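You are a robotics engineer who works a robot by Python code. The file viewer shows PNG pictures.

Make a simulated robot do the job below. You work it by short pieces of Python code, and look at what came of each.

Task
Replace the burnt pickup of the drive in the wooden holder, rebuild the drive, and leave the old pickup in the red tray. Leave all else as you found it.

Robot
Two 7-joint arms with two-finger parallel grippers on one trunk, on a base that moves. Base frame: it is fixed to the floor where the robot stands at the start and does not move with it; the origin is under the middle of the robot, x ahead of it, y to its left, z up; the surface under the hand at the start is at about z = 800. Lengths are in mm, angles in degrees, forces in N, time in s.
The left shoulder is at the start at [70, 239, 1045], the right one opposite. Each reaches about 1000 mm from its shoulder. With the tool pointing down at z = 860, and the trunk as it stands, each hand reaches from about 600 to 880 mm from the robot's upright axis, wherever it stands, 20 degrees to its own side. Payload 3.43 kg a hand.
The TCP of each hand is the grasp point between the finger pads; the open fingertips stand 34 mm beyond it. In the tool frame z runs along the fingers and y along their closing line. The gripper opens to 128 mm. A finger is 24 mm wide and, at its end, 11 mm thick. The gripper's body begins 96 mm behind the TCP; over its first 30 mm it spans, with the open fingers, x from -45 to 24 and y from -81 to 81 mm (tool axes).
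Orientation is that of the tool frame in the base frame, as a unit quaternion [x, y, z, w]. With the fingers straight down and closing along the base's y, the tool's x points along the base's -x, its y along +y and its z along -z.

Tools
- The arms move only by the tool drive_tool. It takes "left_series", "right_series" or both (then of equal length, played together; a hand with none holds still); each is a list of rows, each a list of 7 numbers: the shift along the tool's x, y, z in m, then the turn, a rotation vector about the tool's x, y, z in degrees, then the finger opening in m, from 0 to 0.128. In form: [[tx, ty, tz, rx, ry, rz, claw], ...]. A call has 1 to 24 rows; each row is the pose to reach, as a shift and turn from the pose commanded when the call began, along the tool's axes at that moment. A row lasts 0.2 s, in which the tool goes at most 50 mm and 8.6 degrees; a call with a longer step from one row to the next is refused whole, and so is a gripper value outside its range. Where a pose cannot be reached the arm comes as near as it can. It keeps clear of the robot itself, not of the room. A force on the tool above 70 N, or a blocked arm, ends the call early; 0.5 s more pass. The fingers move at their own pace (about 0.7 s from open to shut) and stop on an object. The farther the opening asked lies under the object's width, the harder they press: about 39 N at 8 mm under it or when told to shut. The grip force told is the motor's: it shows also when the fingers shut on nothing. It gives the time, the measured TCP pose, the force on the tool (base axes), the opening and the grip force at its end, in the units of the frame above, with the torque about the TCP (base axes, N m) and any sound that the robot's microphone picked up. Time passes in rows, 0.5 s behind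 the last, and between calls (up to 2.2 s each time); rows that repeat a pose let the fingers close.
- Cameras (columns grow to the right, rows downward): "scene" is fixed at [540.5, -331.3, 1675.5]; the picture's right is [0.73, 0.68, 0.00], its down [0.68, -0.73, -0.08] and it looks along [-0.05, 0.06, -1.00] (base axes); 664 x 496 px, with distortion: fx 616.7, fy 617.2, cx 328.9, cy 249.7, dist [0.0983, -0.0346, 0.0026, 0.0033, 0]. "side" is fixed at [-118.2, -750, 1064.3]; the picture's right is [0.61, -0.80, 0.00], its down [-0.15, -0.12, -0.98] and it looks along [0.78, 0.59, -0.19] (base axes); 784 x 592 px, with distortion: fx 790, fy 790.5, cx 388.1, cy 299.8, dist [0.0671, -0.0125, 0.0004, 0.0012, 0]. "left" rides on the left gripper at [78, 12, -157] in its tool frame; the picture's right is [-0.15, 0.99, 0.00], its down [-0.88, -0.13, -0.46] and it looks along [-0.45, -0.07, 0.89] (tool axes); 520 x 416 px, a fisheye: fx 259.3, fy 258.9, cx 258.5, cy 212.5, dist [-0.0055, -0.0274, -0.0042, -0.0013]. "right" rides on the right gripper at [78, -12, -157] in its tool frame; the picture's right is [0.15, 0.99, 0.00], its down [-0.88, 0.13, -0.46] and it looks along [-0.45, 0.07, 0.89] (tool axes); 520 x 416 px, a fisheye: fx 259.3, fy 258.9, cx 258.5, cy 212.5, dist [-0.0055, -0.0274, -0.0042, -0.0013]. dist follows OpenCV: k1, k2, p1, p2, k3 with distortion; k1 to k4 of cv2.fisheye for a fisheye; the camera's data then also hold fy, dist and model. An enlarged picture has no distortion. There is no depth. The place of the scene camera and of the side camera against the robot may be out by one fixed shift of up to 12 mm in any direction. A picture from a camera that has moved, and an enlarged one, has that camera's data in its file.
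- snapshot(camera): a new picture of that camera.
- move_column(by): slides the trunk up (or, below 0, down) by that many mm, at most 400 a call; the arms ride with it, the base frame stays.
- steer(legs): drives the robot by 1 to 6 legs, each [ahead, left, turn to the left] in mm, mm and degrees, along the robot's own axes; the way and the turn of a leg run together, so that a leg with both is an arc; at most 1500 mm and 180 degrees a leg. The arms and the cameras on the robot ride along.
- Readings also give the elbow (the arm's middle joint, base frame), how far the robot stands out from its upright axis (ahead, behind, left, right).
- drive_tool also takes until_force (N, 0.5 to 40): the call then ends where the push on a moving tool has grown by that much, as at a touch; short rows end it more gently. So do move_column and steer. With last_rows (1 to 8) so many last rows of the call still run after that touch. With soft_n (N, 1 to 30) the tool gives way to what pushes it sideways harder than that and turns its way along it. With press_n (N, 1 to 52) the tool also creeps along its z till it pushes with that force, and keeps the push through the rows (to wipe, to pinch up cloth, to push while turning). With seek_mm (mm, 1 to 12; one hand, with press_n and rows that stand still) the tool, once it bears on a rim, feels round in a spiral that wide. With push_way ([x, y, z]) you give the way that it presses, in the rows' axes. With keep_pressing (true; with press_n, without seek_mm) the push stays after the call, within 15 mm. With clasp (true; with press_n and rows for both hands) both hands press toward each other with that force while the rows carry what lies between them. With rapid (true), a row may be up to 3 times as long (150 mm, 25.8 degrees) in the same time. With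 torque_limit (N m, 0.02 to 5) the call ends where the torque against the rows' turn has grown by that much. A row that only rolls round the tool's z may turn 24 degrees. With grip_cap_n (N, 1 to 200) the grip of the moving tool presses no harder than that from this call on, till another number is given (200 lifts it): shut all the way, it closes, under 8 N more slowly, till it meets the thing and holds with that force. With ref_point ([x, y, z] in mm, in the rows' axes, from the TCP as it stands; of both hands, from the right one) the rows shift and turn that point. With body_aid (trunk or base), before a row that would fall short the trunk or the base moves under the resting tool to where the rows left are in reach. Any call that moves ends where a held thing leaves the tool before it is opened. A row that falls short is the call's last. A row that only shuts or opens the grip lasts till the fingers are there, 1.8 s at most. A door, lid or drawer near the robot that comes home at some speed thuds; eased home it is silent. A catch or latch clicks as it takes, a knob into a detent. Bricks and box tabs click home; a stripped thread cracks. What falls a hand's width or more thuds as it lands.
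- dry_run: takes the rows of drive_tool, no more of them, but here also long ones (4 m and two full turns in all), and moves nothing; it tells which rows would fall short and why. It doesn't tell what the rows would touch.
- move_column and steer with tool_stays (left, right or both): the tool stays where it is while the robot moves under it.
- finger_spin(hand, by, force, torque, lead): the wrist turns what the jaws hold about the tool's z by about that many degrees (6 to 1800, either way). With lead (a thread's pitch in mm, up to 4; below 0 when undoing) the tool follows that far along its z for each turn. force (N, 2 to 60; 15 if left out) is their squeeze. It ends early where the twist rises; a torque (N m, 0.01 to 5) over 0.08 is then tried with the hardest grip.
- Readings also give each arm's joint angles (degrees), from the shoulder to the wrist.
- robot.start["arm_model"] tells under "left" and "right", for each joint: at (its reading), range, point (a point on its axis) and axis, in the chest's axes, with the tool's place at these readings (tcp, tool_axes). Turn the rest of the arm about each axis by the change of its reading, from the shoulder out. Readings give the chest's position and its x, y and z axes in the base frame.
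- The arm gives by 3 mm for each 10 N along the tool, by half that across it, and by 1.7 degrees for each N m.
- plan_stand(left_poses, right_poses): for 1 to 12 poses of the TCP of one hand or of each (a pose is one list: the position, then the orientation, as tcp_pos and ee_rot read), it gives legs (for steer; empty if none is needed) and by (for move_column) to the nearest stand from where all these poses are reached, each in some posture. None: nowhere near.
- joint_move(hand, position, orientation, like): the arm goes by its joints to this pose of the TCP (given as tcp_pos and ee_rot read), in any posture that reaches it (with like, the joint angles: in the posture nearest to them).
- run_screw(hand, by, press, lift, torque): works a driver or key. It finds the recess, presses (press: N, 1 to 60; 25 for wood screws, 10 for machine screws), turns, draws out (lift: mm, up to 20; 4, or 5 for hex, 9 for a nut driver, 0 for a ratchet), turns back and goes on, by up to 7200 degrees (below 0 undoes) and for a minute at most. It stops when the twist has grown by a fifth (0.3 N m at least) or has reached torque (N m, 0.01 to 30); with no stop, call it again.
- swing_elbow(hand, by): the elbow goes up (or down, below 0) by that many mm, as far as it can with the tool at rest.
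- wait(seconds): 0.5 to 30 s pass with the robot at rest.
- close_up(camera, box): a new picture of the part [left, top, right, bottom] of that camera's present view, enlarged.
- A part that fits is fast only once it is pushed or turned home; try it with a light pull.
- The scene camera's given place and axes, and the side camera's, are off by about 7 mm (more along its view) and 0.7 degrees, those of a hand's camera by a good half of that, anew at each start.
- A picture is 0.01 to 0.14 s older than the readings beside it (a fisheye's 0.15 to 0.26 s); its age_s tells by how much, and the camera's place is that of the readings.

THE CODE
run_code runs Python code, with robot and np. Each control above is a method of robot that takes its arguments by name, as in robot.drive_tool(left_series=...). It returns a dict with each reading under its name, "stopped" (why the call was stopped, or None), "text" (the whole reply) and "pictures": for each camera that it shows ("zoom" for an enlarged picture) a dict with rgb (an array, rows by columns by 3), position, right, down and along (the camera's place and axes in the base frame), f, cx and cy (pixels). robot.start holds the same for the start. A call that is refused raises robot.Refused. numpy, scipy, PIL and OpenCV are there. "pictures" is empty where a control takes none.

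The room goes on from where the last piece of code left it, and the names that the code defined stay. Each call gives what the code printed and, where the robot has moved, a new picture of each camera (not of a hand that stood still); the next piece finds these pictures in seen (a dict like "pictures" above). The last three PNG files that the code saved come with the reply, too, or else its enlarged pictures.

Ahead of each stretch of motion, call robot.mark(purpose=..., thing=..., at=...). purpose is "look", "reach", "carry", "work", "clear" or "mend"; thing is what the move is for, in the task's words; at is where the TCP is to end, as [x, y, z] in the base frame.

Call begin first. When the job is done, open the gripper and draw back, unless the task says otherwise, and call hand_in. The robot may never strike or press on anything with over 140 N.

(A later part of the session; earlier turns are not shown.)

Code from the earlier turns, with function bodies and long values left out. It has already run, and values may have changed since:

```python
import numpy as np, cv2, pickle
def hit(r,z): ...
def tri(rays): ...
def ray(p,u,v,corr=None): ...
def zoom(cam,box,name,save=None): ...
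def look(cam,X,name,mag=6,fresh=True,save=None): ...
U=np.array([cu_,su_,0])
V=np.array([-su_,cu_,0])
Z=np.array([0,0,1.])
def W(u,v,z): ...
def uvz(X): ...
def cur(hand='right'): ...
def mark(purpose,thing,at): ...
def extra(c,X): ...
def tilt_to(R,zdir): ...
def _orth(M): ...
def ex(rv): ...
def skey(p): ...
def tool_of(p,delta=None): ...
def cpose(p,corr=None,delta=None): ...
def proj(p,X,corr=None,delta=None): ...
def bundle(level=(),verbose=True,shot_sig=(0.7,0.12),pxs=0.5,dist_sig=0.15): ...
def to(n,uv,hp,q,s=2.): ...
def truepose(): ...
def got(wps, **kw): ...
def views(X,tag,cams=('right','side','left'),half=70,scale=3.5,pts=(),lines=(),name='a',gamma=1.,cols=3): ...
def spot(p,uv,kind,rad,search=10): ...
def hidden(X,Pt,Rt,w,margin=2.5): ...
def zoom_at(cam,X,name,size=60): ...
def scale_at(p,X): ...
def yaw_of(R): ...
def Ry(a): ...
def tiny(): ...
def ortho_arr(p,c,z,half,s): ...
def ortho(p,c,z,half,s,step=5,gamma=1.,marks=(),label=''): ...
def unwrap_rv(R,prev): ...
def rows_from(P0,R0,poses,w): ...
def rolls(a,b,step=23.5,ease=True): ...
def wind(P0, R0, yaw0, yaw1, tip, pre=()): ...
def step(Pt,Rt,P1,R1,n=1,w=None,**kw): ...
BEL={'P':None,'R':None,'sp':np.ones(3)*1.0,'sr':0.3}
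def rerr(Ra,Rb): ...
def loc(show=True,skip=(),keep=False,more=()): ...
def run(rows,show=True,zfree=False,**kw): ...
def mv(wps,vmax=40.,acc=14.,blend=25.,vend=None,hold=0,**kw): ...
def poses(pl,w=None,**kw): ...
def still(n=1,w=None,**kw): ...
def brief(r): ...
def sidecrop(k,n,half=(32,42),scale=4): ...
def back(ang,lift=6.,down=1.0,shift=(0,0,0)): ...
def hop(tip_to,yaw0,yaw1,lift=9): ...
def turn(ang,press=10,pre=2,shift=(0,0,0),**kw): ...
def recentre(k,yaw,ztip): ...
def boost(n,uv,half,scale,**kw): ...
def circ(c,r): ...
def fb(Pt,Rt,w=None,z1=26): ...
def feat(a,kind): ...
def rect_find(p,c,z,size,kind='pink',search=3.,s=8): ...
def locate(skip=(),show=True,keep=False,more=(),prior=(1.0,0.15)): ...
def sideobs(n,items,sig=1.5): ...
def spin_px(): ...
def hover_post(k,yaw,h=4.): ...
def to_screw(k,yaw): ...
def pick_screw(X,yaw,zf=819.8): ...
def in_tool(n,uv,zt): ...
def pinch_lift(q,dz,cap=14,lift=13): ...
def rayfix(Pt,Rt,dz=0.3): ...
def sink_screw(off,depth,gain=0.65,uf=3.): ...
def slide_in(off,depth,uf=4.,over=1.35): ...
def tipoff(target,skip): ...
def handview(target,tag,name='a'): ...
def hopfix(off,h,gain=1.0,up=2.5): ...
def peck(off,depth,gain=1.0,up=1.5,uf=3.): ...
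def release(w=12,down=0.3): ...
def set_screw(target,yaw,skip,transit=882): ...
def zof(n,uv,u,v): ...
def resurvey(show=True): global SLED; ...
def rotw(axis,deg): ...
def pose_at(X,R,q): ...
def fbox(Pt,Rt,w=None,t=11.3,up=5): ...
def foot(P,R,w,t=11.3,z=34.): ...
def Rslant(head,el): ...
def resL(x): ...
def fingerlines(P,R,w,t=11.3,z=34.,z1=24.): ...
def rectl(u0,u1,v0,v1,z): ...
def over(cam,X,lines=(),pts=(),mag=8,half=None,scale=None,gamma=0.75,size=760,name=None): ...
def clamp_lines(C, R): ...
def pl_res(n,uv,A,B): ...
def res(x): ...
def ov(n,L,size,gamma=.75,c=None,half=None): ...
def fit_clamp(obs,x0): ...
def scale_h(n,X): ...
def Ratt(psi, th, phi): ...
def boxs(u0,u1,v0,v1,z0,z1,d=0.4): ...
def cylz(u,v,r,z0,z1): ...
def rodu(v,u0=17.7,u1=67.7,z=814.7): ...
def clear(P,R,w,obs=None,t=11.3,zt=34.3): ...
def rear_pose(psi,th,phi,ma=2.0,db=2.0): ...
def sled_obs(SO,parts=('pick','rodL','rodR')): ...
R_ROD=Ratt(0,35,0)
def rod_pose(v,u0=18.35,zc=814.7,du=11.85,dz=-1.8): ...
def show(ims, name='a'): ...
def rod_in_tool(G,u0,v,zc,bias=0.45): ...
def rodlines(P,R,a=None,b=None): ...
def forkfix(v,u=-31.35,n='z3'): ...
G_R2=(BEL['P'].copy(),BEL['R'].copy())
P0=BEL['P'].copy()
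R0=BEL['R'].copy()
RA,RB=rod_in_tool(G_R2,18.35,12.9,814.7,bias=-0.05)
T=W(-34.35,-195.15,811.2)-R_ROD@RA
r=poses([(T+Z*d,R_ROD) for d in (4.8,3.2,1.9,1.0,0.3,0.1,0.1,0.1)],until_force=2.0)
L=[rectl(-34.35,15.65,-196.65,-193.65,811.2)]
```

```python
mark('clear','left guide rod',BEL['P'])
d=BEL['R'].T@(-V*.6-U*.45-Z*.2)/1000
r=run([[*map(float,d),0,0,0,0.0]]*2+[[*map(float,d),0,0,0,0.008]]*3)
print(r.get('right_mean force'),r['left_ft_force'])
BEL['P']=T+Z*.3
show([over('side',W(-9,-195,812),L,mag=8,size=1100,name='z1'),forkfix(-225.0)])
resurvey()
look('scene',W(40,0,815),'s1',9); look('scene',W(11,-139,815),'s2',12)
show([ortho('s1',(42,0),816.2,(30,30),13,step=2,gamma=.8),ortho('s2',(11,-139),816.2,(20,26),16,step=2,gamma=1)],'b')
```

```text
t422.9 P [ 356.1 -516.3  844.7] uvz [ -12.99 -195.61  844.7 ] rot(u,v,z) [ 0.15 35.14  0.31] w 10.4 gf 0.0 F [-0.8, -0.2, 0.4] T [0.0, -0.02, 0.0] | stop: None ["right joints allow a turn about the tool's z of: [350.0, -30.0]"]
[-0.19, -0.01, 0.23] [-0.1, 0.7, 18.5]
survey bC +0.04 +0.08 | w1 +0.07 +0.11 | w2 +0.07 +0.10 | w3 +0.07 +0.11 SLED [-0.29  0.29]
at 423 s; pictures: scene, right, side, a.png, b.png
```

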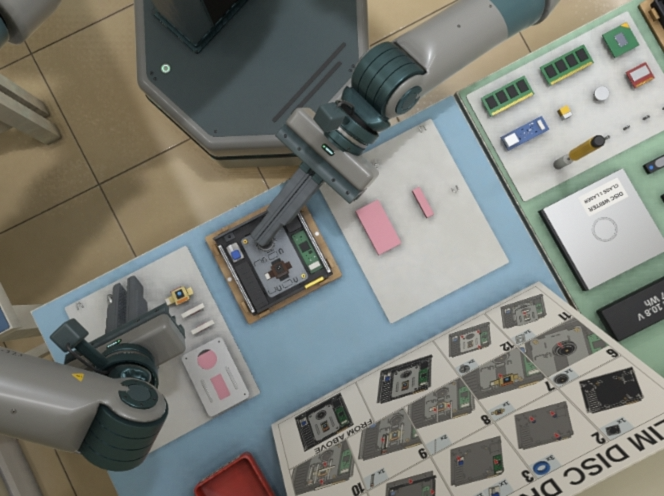

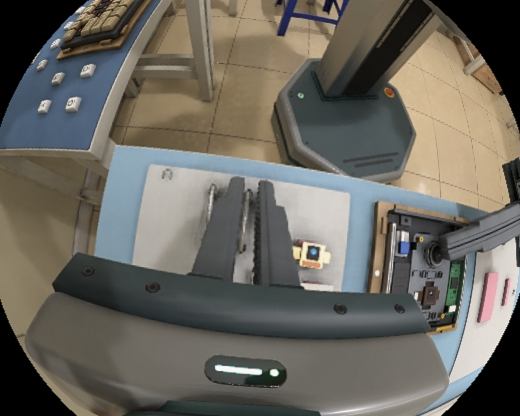

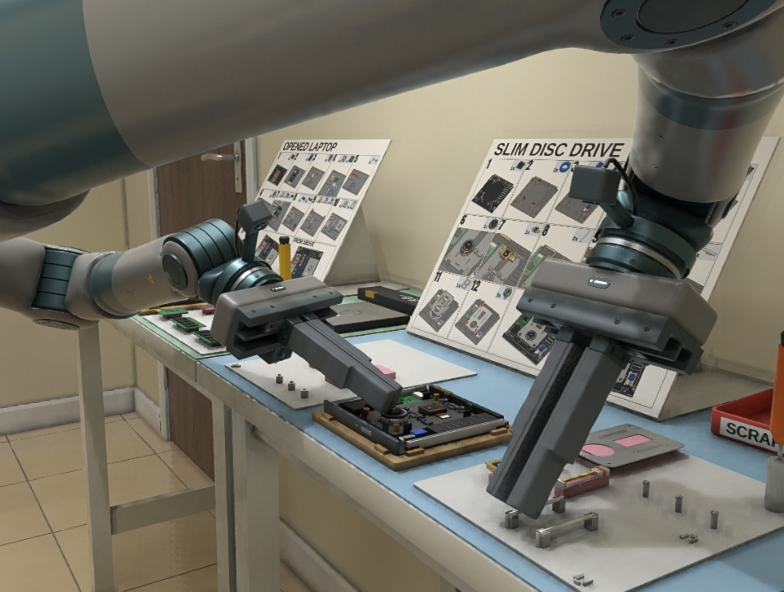

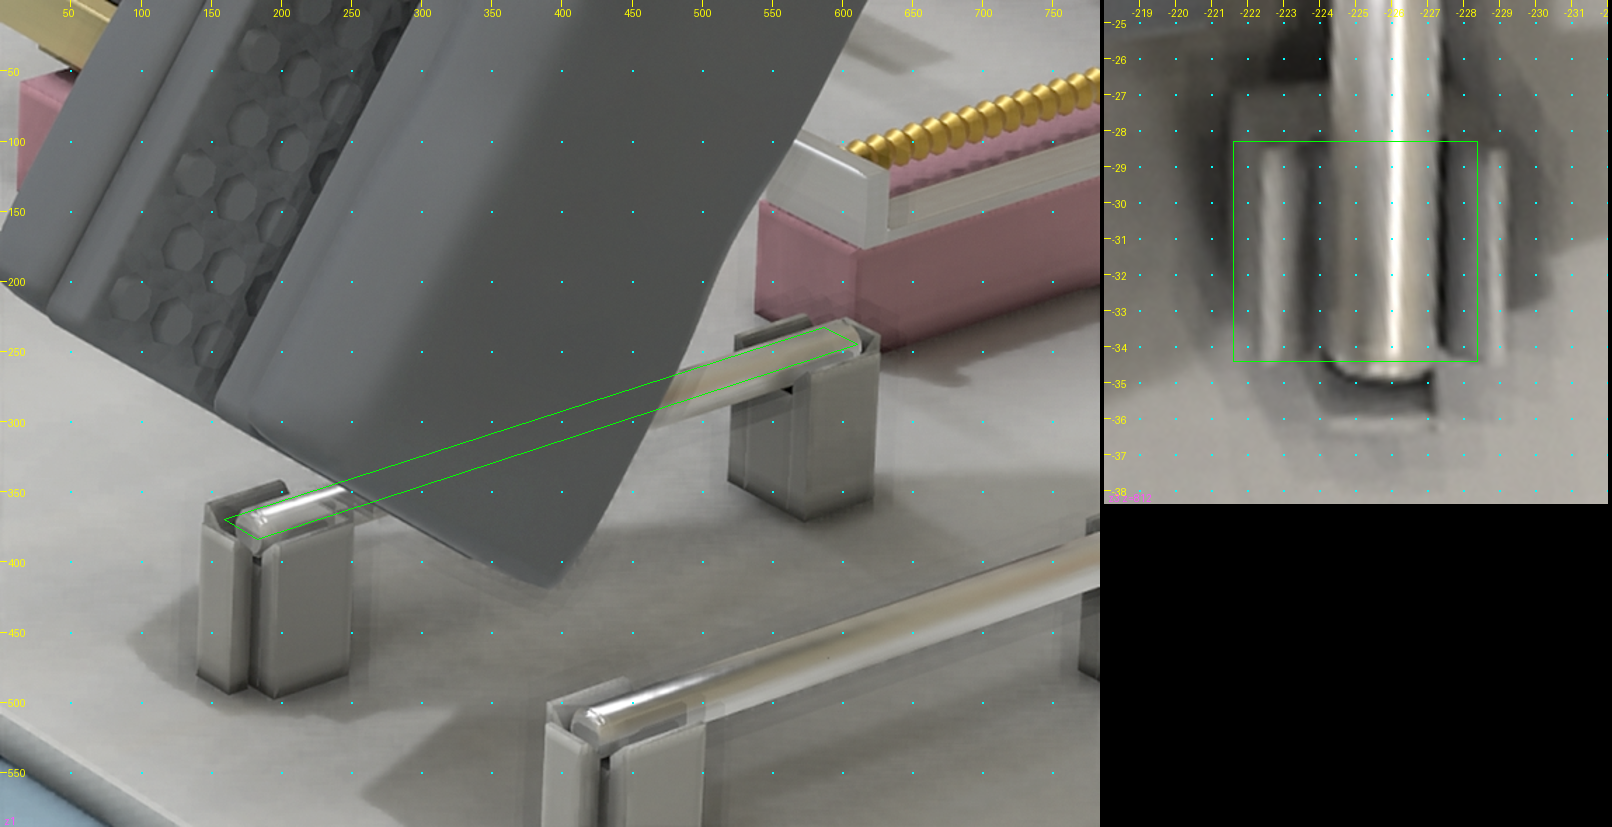

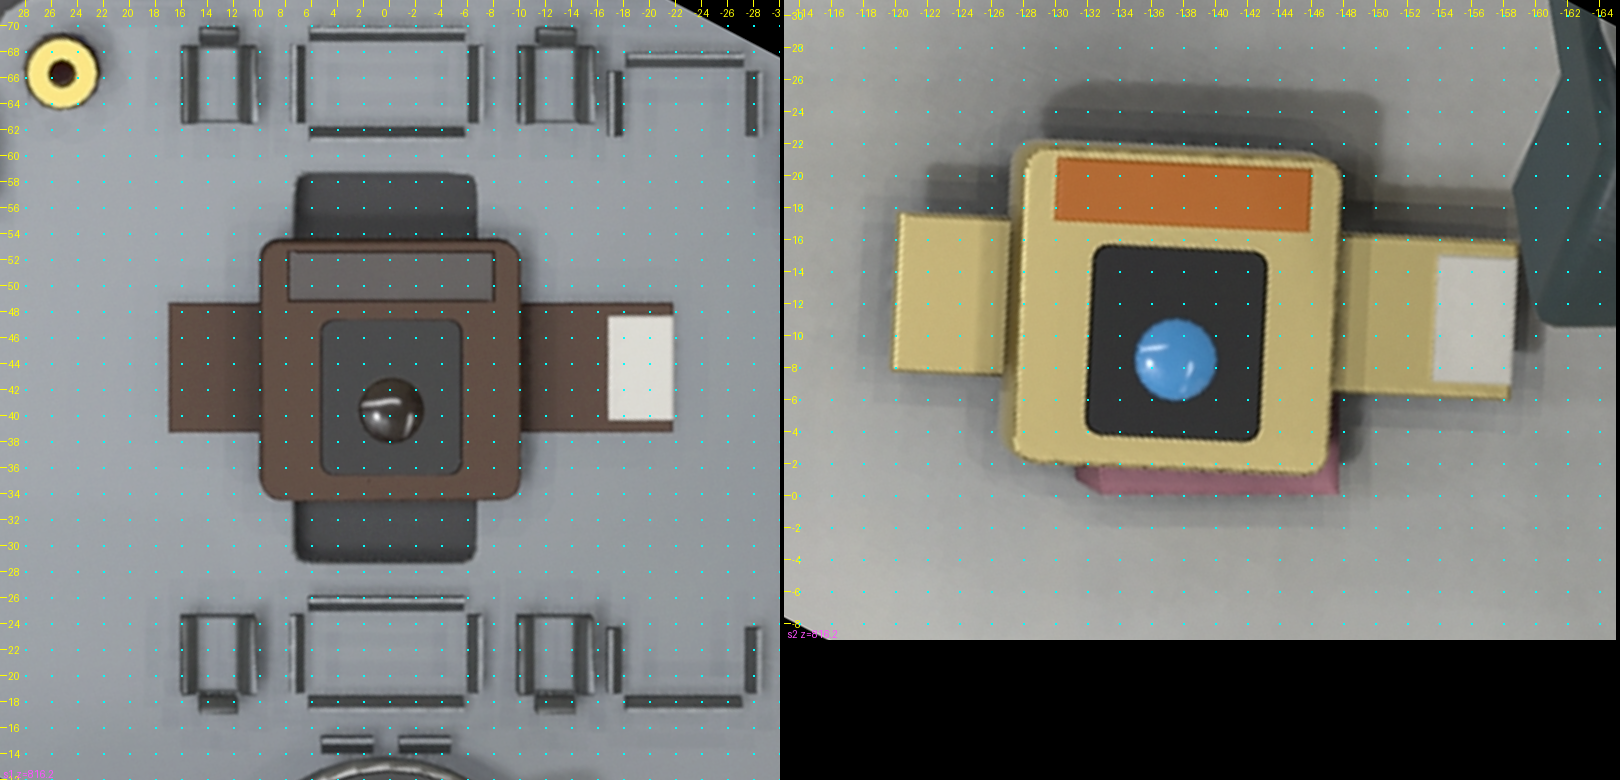

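```python
zoom('scene',[170,420,290,496],'s1'); zoom('side',[660,340,784,470],'s2'); zoom('side',[600,120,784,430],'s3')
show([ov('s1',[],700,gamma=1),ov('s2',[],600,gamma=1),ov('s3',[],400,gamma=1)])
```

```text
at 423 s; pictures: a.png
```

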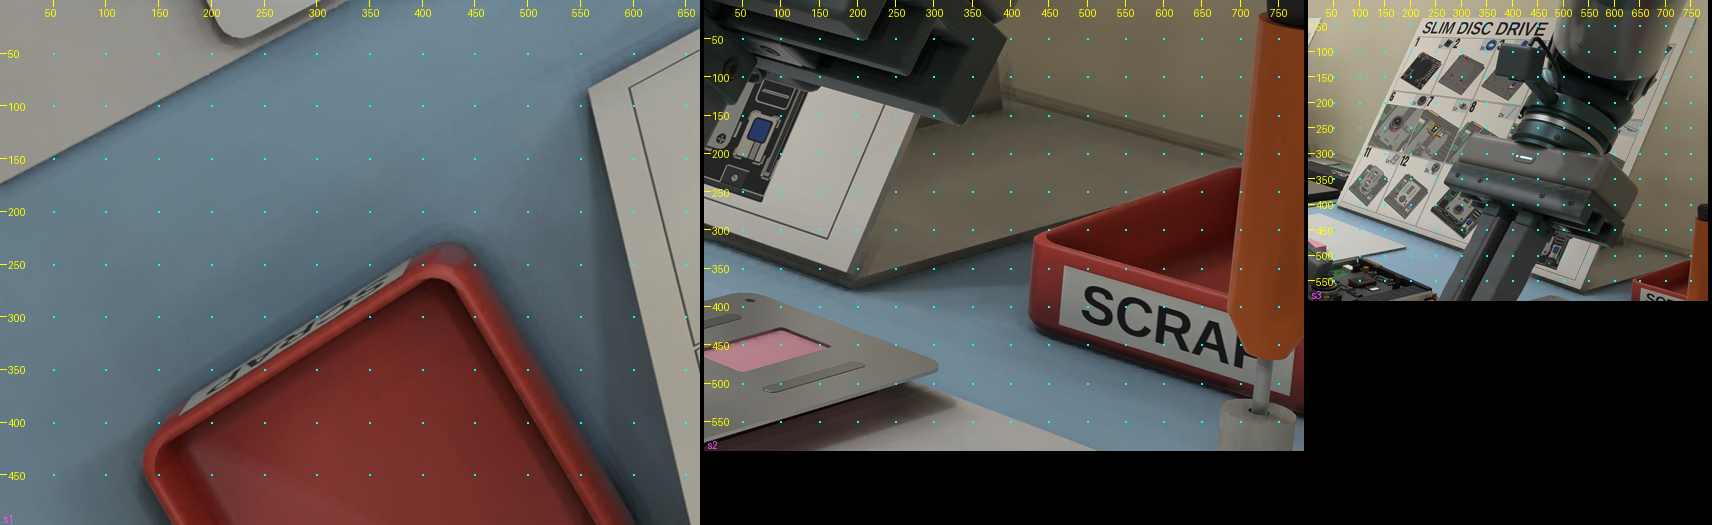

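```python
X,e=tri([ray('s1',418,256),ray('s2',440,312)]); print('tray near-left rim',uvz(X),e); zt=X[2]
for q in [(140,435),(160,494),(565,494),(418,252)]: print(q,uvz(hit(ray('s1',*q),zt)))
print('far-left rim',uvz(hit(ray('s2',695,220),zt)))
# board's right edge: intersect side rays with the plane v=-107
for q in [(190,358),(282,150)]:
    o,d=ray('s2',*q); t=(-107-uvz(o)[1])/(d@V); print('board',uvz(o+t*d))
o,d=ray('s3',765,40); t=(-107-uvz(o)[1])/(d@V); print('board top',uvz(o+t*d))
tiny()
```

```text
tray near-left rim [ 243.88 -153.21  823.38] [0.11040857284020883, 0.11040857284049656]
(140, 435) [ 250.57 -231.63  823.38]
(160, 494) [ 265.16 -233.62  823.38]
(565, 494) [ 310.27 -147.55  823.38]
(418, 252) [ 243.11 -152.87  823.38]
far-left rim [ 343.21 -144.7   823.38]
board [ 228.2  -107.    802.77]
board [ 252.96 -107.    843.72]
board top [ 380.39 -107.   1060.12]
at 423 s; pictures: t.png
```

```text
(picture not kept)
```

```python
SO=np.array([0.5,0.0])
T=W(43.5,0,847.5)
print({k:x for k,x in clear(T,Ry(0),27,sled_obs(SO,('pick',))).items() if x<4})
R_TR=Ratt(6,-12,0); P_TR=W(272,-192,806)-R_TR@np.array([0,0,34.]); print(uvz(P_TR),P_TR)
print(robot.dry_run(right_series=rows_from(BEL['P'],BEL['R'],[(T+Z*8,Ry(0)),(P_TR+Z*40,R_TR),(P_TR,R_TR)],27))['text'])
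mark('reach','burnt pickup',T)
r=mv([(BEL['P']+Z*24,R_ROD,10),(T+Z*24-V*22,Ry(0),27),(T+Z*7,Ry(0),27)],blend=[14,14],hold=3)
loc(show=2); print(r['left_ft_force'],r['left_elbow'])
L=fingerlines(BEL['P'],BEL['R'],r['right_grip_width'])+[rectl(33.5,53.5,-10,10,816.15)]
show([over('side',W(43,0,820),L,mag=10,size=900),over('right',W(43,0,817),L,mag=6,size=700)])
```

```text
{'sled': 1.55, 'pick': 3.5, 'wings': 0.4}
[ 264.97 -192.74  839.26] [ 618.06 -609.27  839.26]
every row is in reach
t425.4 P [ 476.3 -353.3  855.5] uvz [ 43.77  -1.2  855.5 ] rot(u,v,z) [ 0.17 -0.32  0.09] w 26.5 gf 0.1 F [-0.3, -0.1, 0.7] T [-0.03, 0.01, 0.05] | stop: None ["right joints allow a turn about the tool's z of: [290.0, -60.0]"]
  located [ 43.92  -0.72 854.49] lean(u,v) [ 0.07 -0.04] yaw 0.15 delta [ 0.53  0.12  0.03  0.19 -0.07 -0.01] pinR:0.04 w1:0.35 f5:0.25
  vs belief [ 0.42 -0.72 -0.01] [-0.04 -0.07  0.15]
[0.2, 0.9, 17.9] [464.0, 236.5, 866.0]
at 425 s; pictures: scene, right, side, a.png
```

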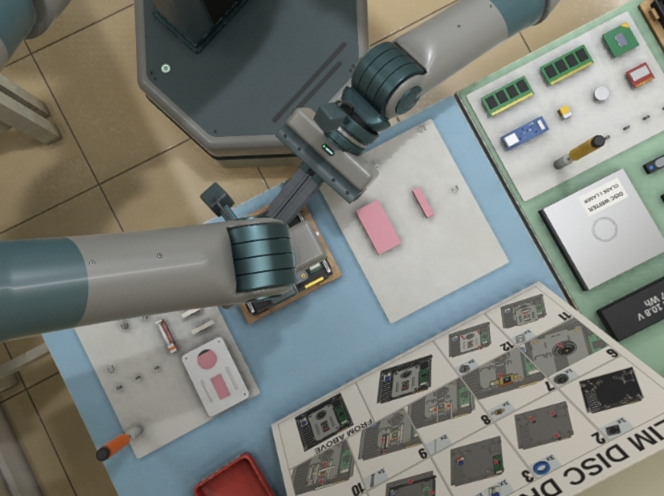

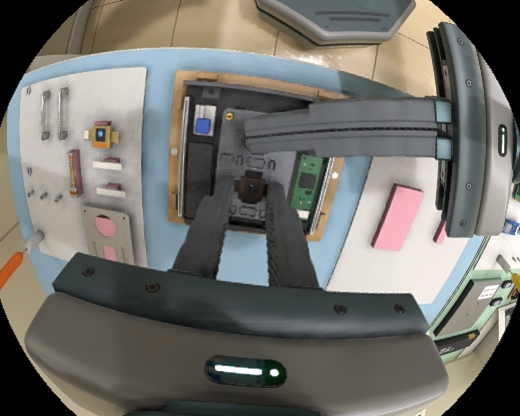

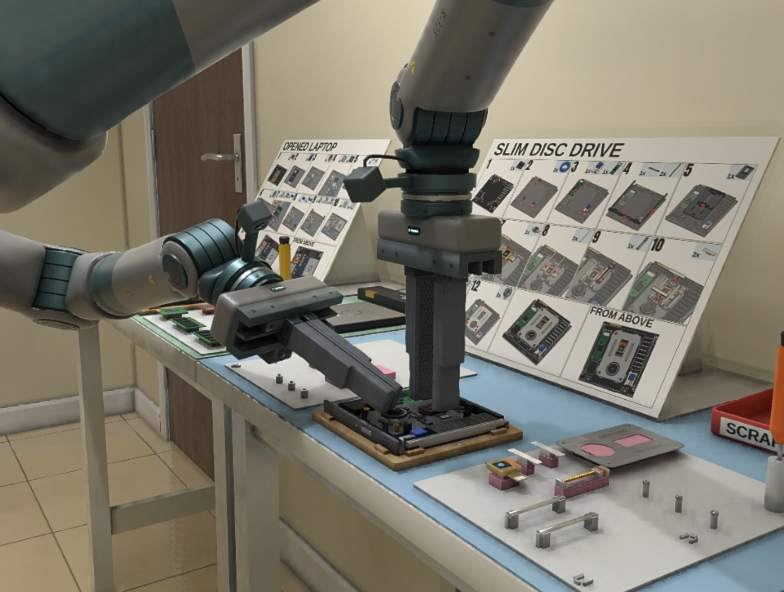

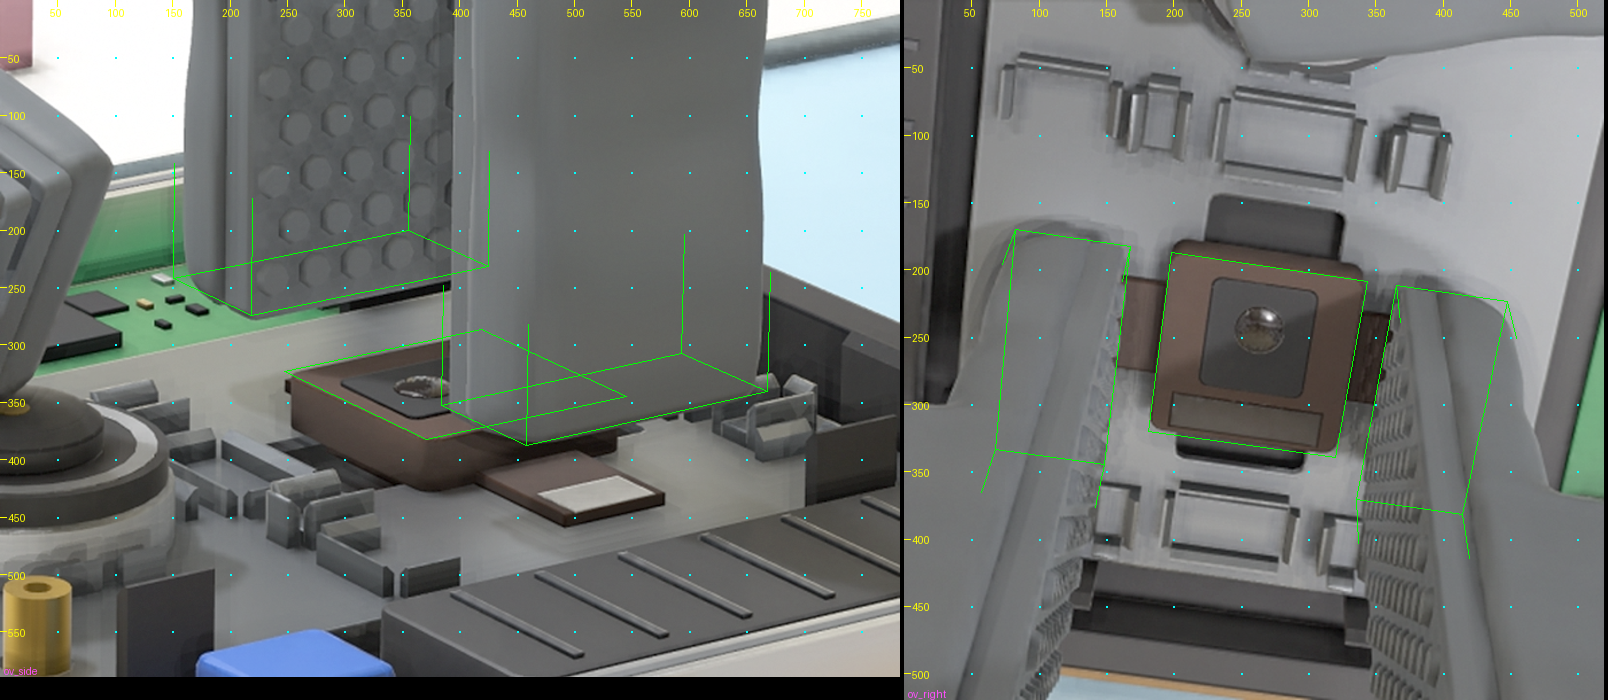

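```python
BEL['P']=BEL['P']-U*.1+V*.2
r=poses([(T+Z*d,Ry(0)) for d in (5.5,3.6,2.0,0.9,0.2,0,0,0)],until_force=2.5)
loc(); print(r.get('right_mean force'))
L=fingerlines(BEL['P'],BEL['R'],r['right_grip_width'])+[rectl(33.5,53.5,-10,10,816.15)]
show([over('side',W(43,0,818),L,mag=10,size=900),over('right',W(43,0,817),L,mag=6,size=700)])
```

```text
t427.2 P [ 474.3 -351.2  850. ] uvz [ 41.17   0.09 850.  ] rot(u,v,z) [ 0.17 -0.32  0.09] w 26.5 gf 0.1 F [0.3, -0.9, 0.0] T [0.03, -0.02, 0.0] | stop: None ["right joints allow a turn about the tool's z of: [290.0, -60.0]"]
  located [ 42.23   0.09 848.23] lean(u,v) [0.   0.08] yaw 0.13 delta [ 0.57 -0.97 -0.96  0.05  0.03  0.04] pinR:0.13 w1:0.31 f5:0.23
  vs belief [-1.27  0.09  0.73] [ 0.08 -0.    0.13]
[0.44, 0.16, -0.31]
at 427 s; pictures: scene, right, side, a.png
```

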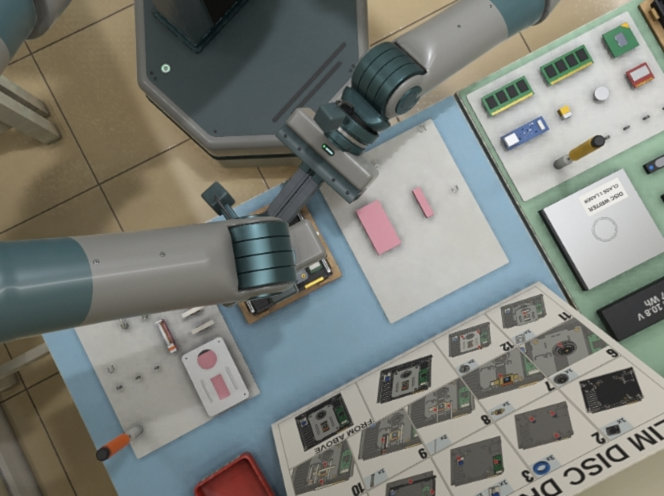

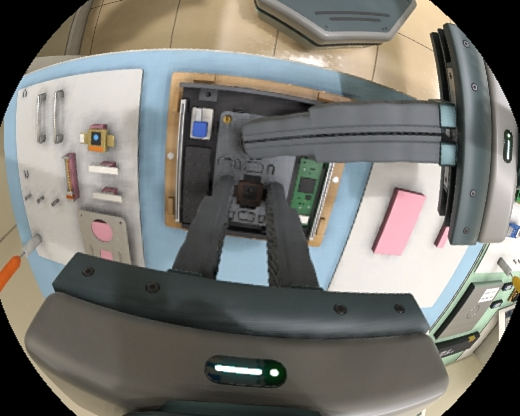

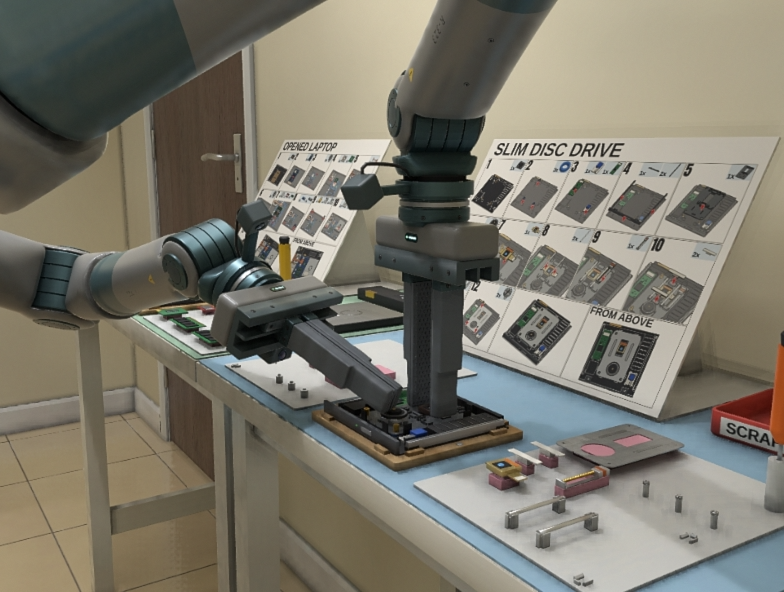

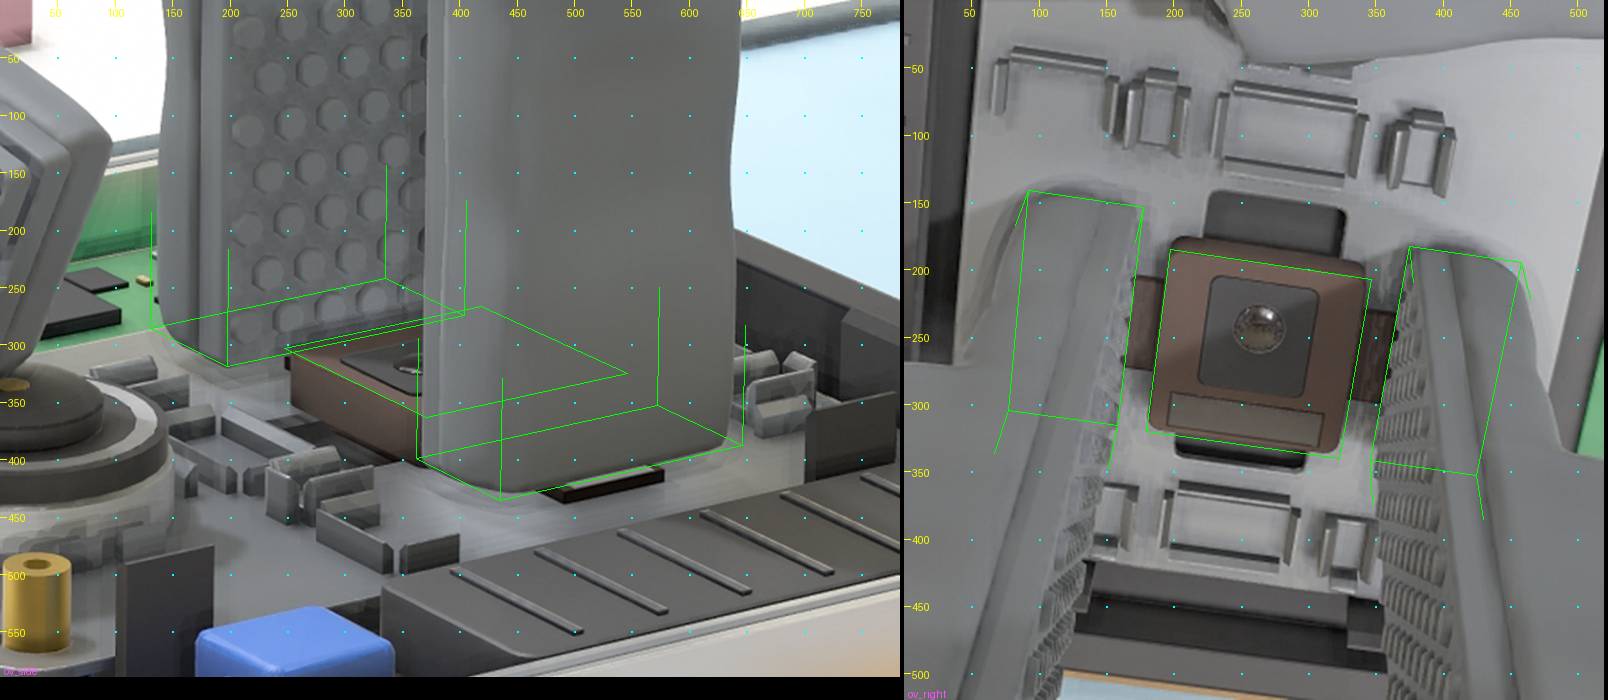

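```python
mark('work','burnt pickup',BEL['P']+Z*12)
d=BEL['R'].T@(-Z*.8+U*.4)/1000
r=run([[*map(float,d),0,0,0,0.024],[*map(float,d),0,0,0,0.021]]+[[*map(float,d),0,0,0,0.015]]*3,grip_cap_n=20)
loc(); print(r.get('right_mean force'))
G_OP=(BEL['P'].copy(),BEL['R'].copy()); P0,R0=G_OP
if 18<r['right_grip_width']<21:
    r=poses([(P0+Z*d,R0) for d in (3,7,11,13,13,13)],until_force=10)
    loc(); print(r.get('right_mean force'),r['left_ft_force'])
L=[rectl(33.5,53.5,-10,10,816.15+BEL['P'][2]-P0[2])]
show([over('side',W(43,0,821),L,mag=10,size=1000),over('left',W(43,0,821),[],mag=6,size=700)])
```

```text
t428.8 P [ 474.3 -351.4  848.5] uvz [ 41.24  -0.1  848.5 ] rot(u,v,z) [ 0.25 -0.07 -0.02] w 18.8 gf 18.3 F [0.3, 0.2, 1.2] T [-0.05, 0.02, -0.02] | stop: None ["right joints allow a turn about the tool's z of: [290.0, -60.0]"]
  located [ 42.32  -0.3  848.04] lean(u,v) [-0.    0.09] yaw -0.03 delta [ 0.46  0.19 -0.72  0.13  0.05 -0.06] pinR:0.21 w1:0.24 w3:0.24 f5:0.08
  vs belief [-0.31 -0.38  0.61] [ 0.02  0.01 -0.16]
[0.13, -0.06, 2.18]
t430.2 P [ 474.2 -351.6  860.4] uvz [ 41.22  -0.32 860.4 ] rot(u,v,z) [ 0.27 -0.19 -0.02] w 18.8 gf 18.6 F [0.1, -0.4, -1.4] T [-0.03, 0.0, 0.01] | stop: None ["right joints allow a turn about the tool's z of: [290.0, -60.0]"]
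  located [ 41.77  -0.24 860.68] lean(u,v) [-0.02  0.13] yaw -0.08 delta [ 0.88  0.29 -1.05  0.12 -0.07 -0.09] pinR:0.12 w1:0.15 w3:0.11 f5:0.15
  vs belief [-0.56  0.06 -0.35] [ 0.04  0.01 -0.05]
[0.15, 0.14, 0.2] [-0.2, 0.9, 18.5]
at 430 s; pictures: scene, right, side, a.png
```

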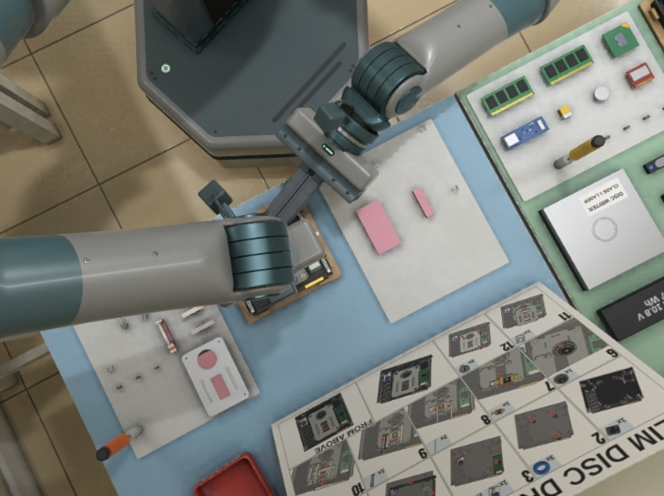

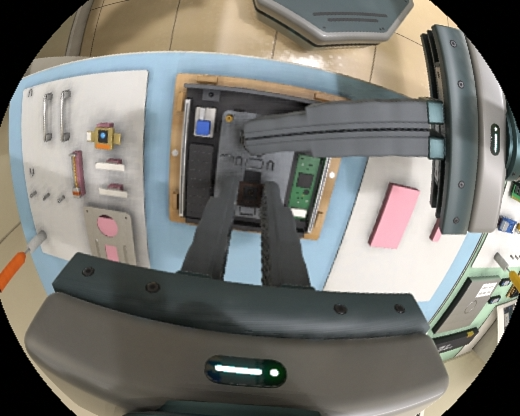

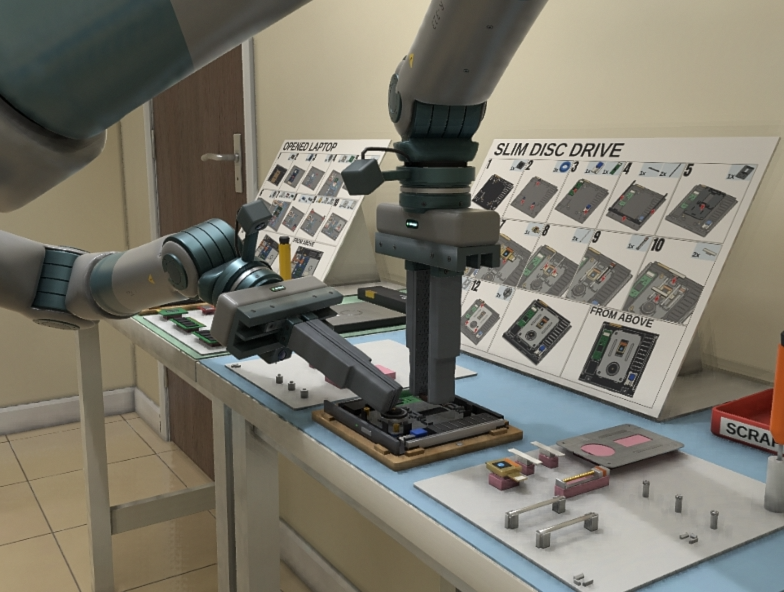

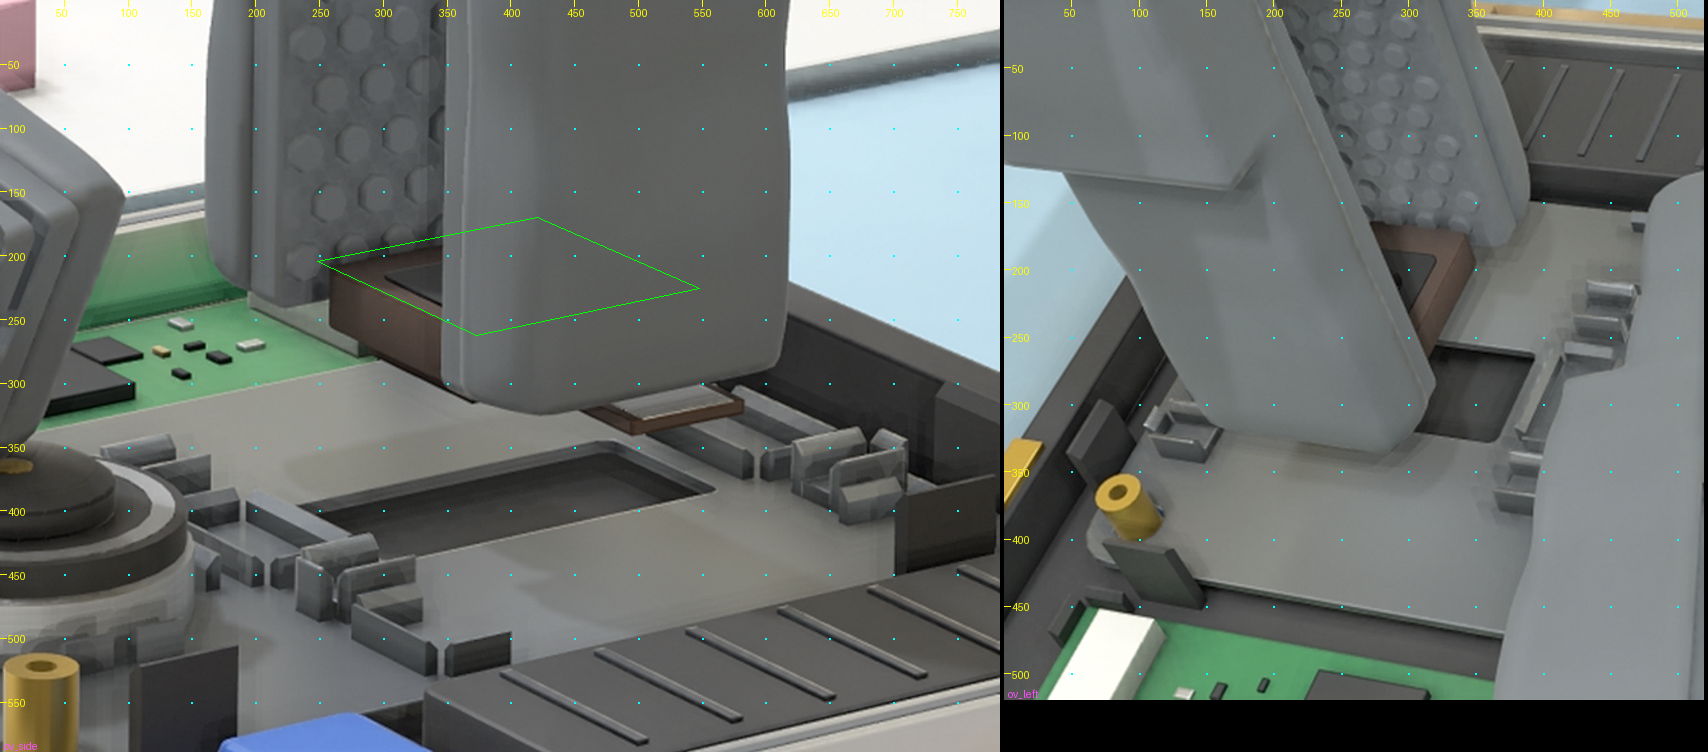

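```python
R_TR=Ratt(5,-9,0); P_TR=W(276,-190,808)-R_TR@np.array([0,0,34.]); print(uvz(P_TR))
mark('carry','burnt pickup',P_TR)
r=mv([(W(60,-22,884),Ry(0),None),(W(170,-165,890),Ratt(3,-6,0),None),(P_TR+Z*42,R_TR,None),(P_TR+Z*9,R_TR,None)],blend=[14,60,22],hold=3)
print(r['right_elbow'],r['right_joint angles'])
L=fingerlines(BEL['P'],BEL['R'],r['right_grip_width'])
show([over('right',BEL['P']+BEL['R'][:,2]*36,[],mag=2.5,size=800),over('scene',W(276,-190,812),L,mag=4,size=700)])
```

```text
[ 270.7  -190.46  841.58]
t433.3 P [ 624.4 -610.4  850.3] uvz [ 271.31 -191.62  850.3 ] rot(u,v,z) [ 0.21 -9.05  4.9 ] w 18.8 gf 18.2 F [0.3, 0.1, -1.3] T [-0.01, -0.01, -0.04] | stop: None ["right joints allow a turn about the tool's z of: [360.0, -10.0]"]
[259.9, -597.9, 1179.8] [-47.0, 120.9, 27.4, 80.4, -68.4, 63.0, -157.8]
at 433 s; pictures: scene, right, side, a.png
```

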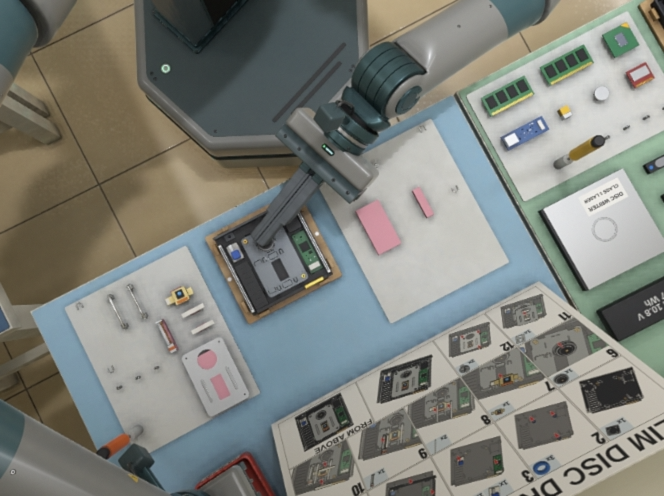

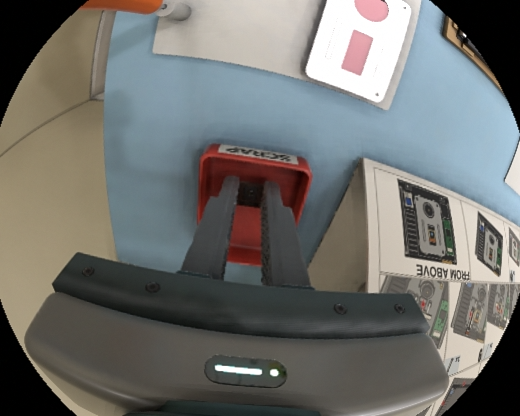

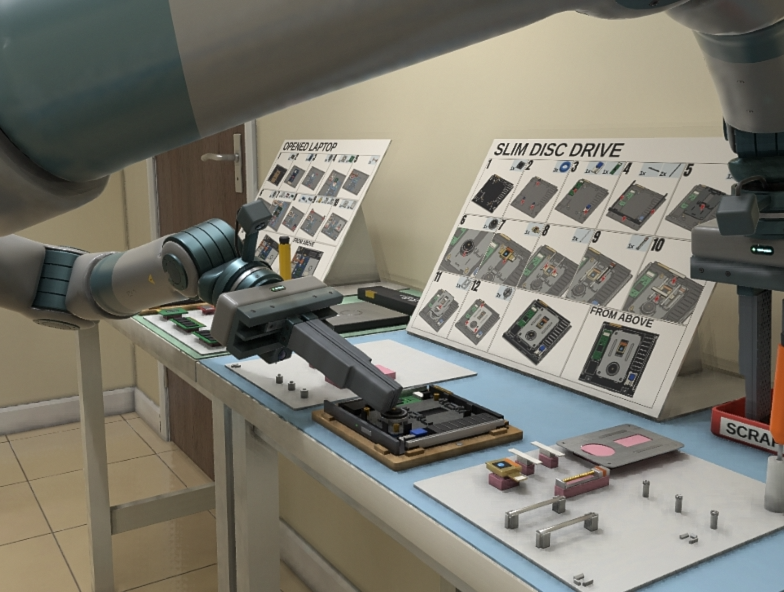

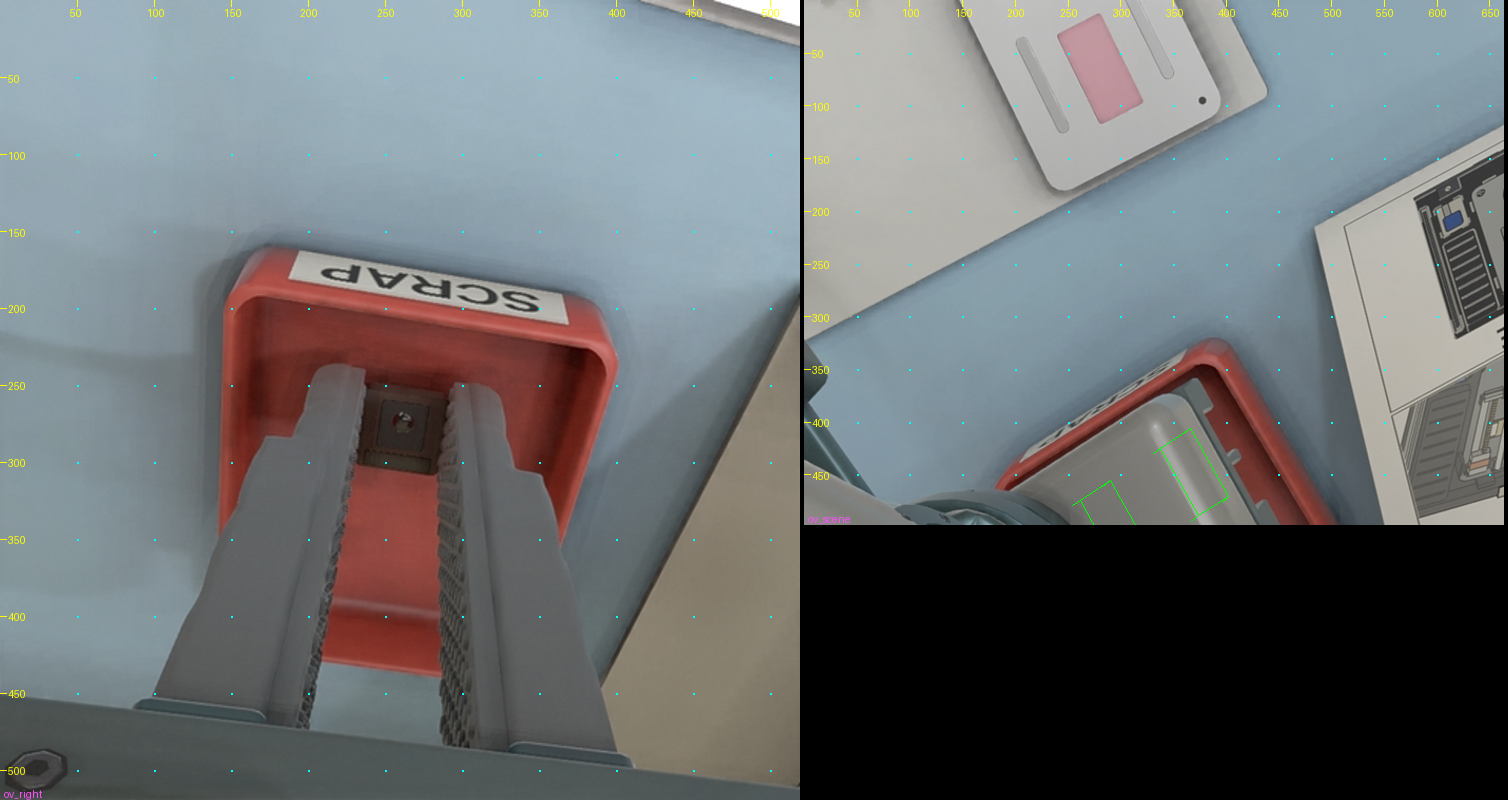

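```python
r=poses([(P_TR+Z*d,R_TR) for d in (6.5,4,2,0.5,-1,-2.5,-2.5)],until_force=2.0)
if r['stopped']:
    mark('clear','burnt pickup',BEL['P'])
    r=still(2,w=27)
resurvey()
look('scene',W(40,0,815),'s1',9); look('scene',W(11,-139,815),'s2',12); look('side',W(11,-139,812),'s3',10)
show([ortho('s1',(42,0),811.65,(30,30),13,step=2,gamma=.8),ortho('s2',(11,-139),816.2,(20,26),16,step=2,gamma=1)],'b')
show([over('right',BEL['P']+BEL['R'][:,2]*36,[],mag=4,size=700),ov('s3',[],1000)])
```

```text
t435.3 P [ 623.9 -609.8  842.1] uvz [ 270.63 -191.23  842.1 ] rot(u,v,z) [ 0.21 -9.05  4.9 ] w 18.8 gf 19.0 F [0.0, 0.1, -0.7] T [-0.01, -0.03, 0.02] | stop: stopped in row 7 (right hand): the force on the tool changed by as much as was asked; the commanded pose now lies on the row's line, as far along as the tool got ["right joints allow a turn about the tool's z of: [360.0, -10.0]", "stopped in row 7 (right hand): the force on the tool changed by as much as was asked; the commanded pose now lies on the row's line, as far along as the tool got"]
t436.1 P [ 623.8 -609.7  842.2] uvz [ 270.5  -191.17  842.2 ] rot(u,v,z) [ 0.19 -8.94  4.9 ] w 27.2 gf 0.0 F [0.4, 0.1, 0.3] T [0.02, -0.02, 0.03] | stop: None ["right joints allow a turn about the tool's z of: [360.0, -10.0]"]
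survey bC +0.07 -0.04 | w1 +0.12 -0.00 | w2 +0.06 -0.04 | w3 +0.08 -0.02 SLED [-0.29  0.29]
at 436 s; pictures: scene, right, side, b.png, a.png
```

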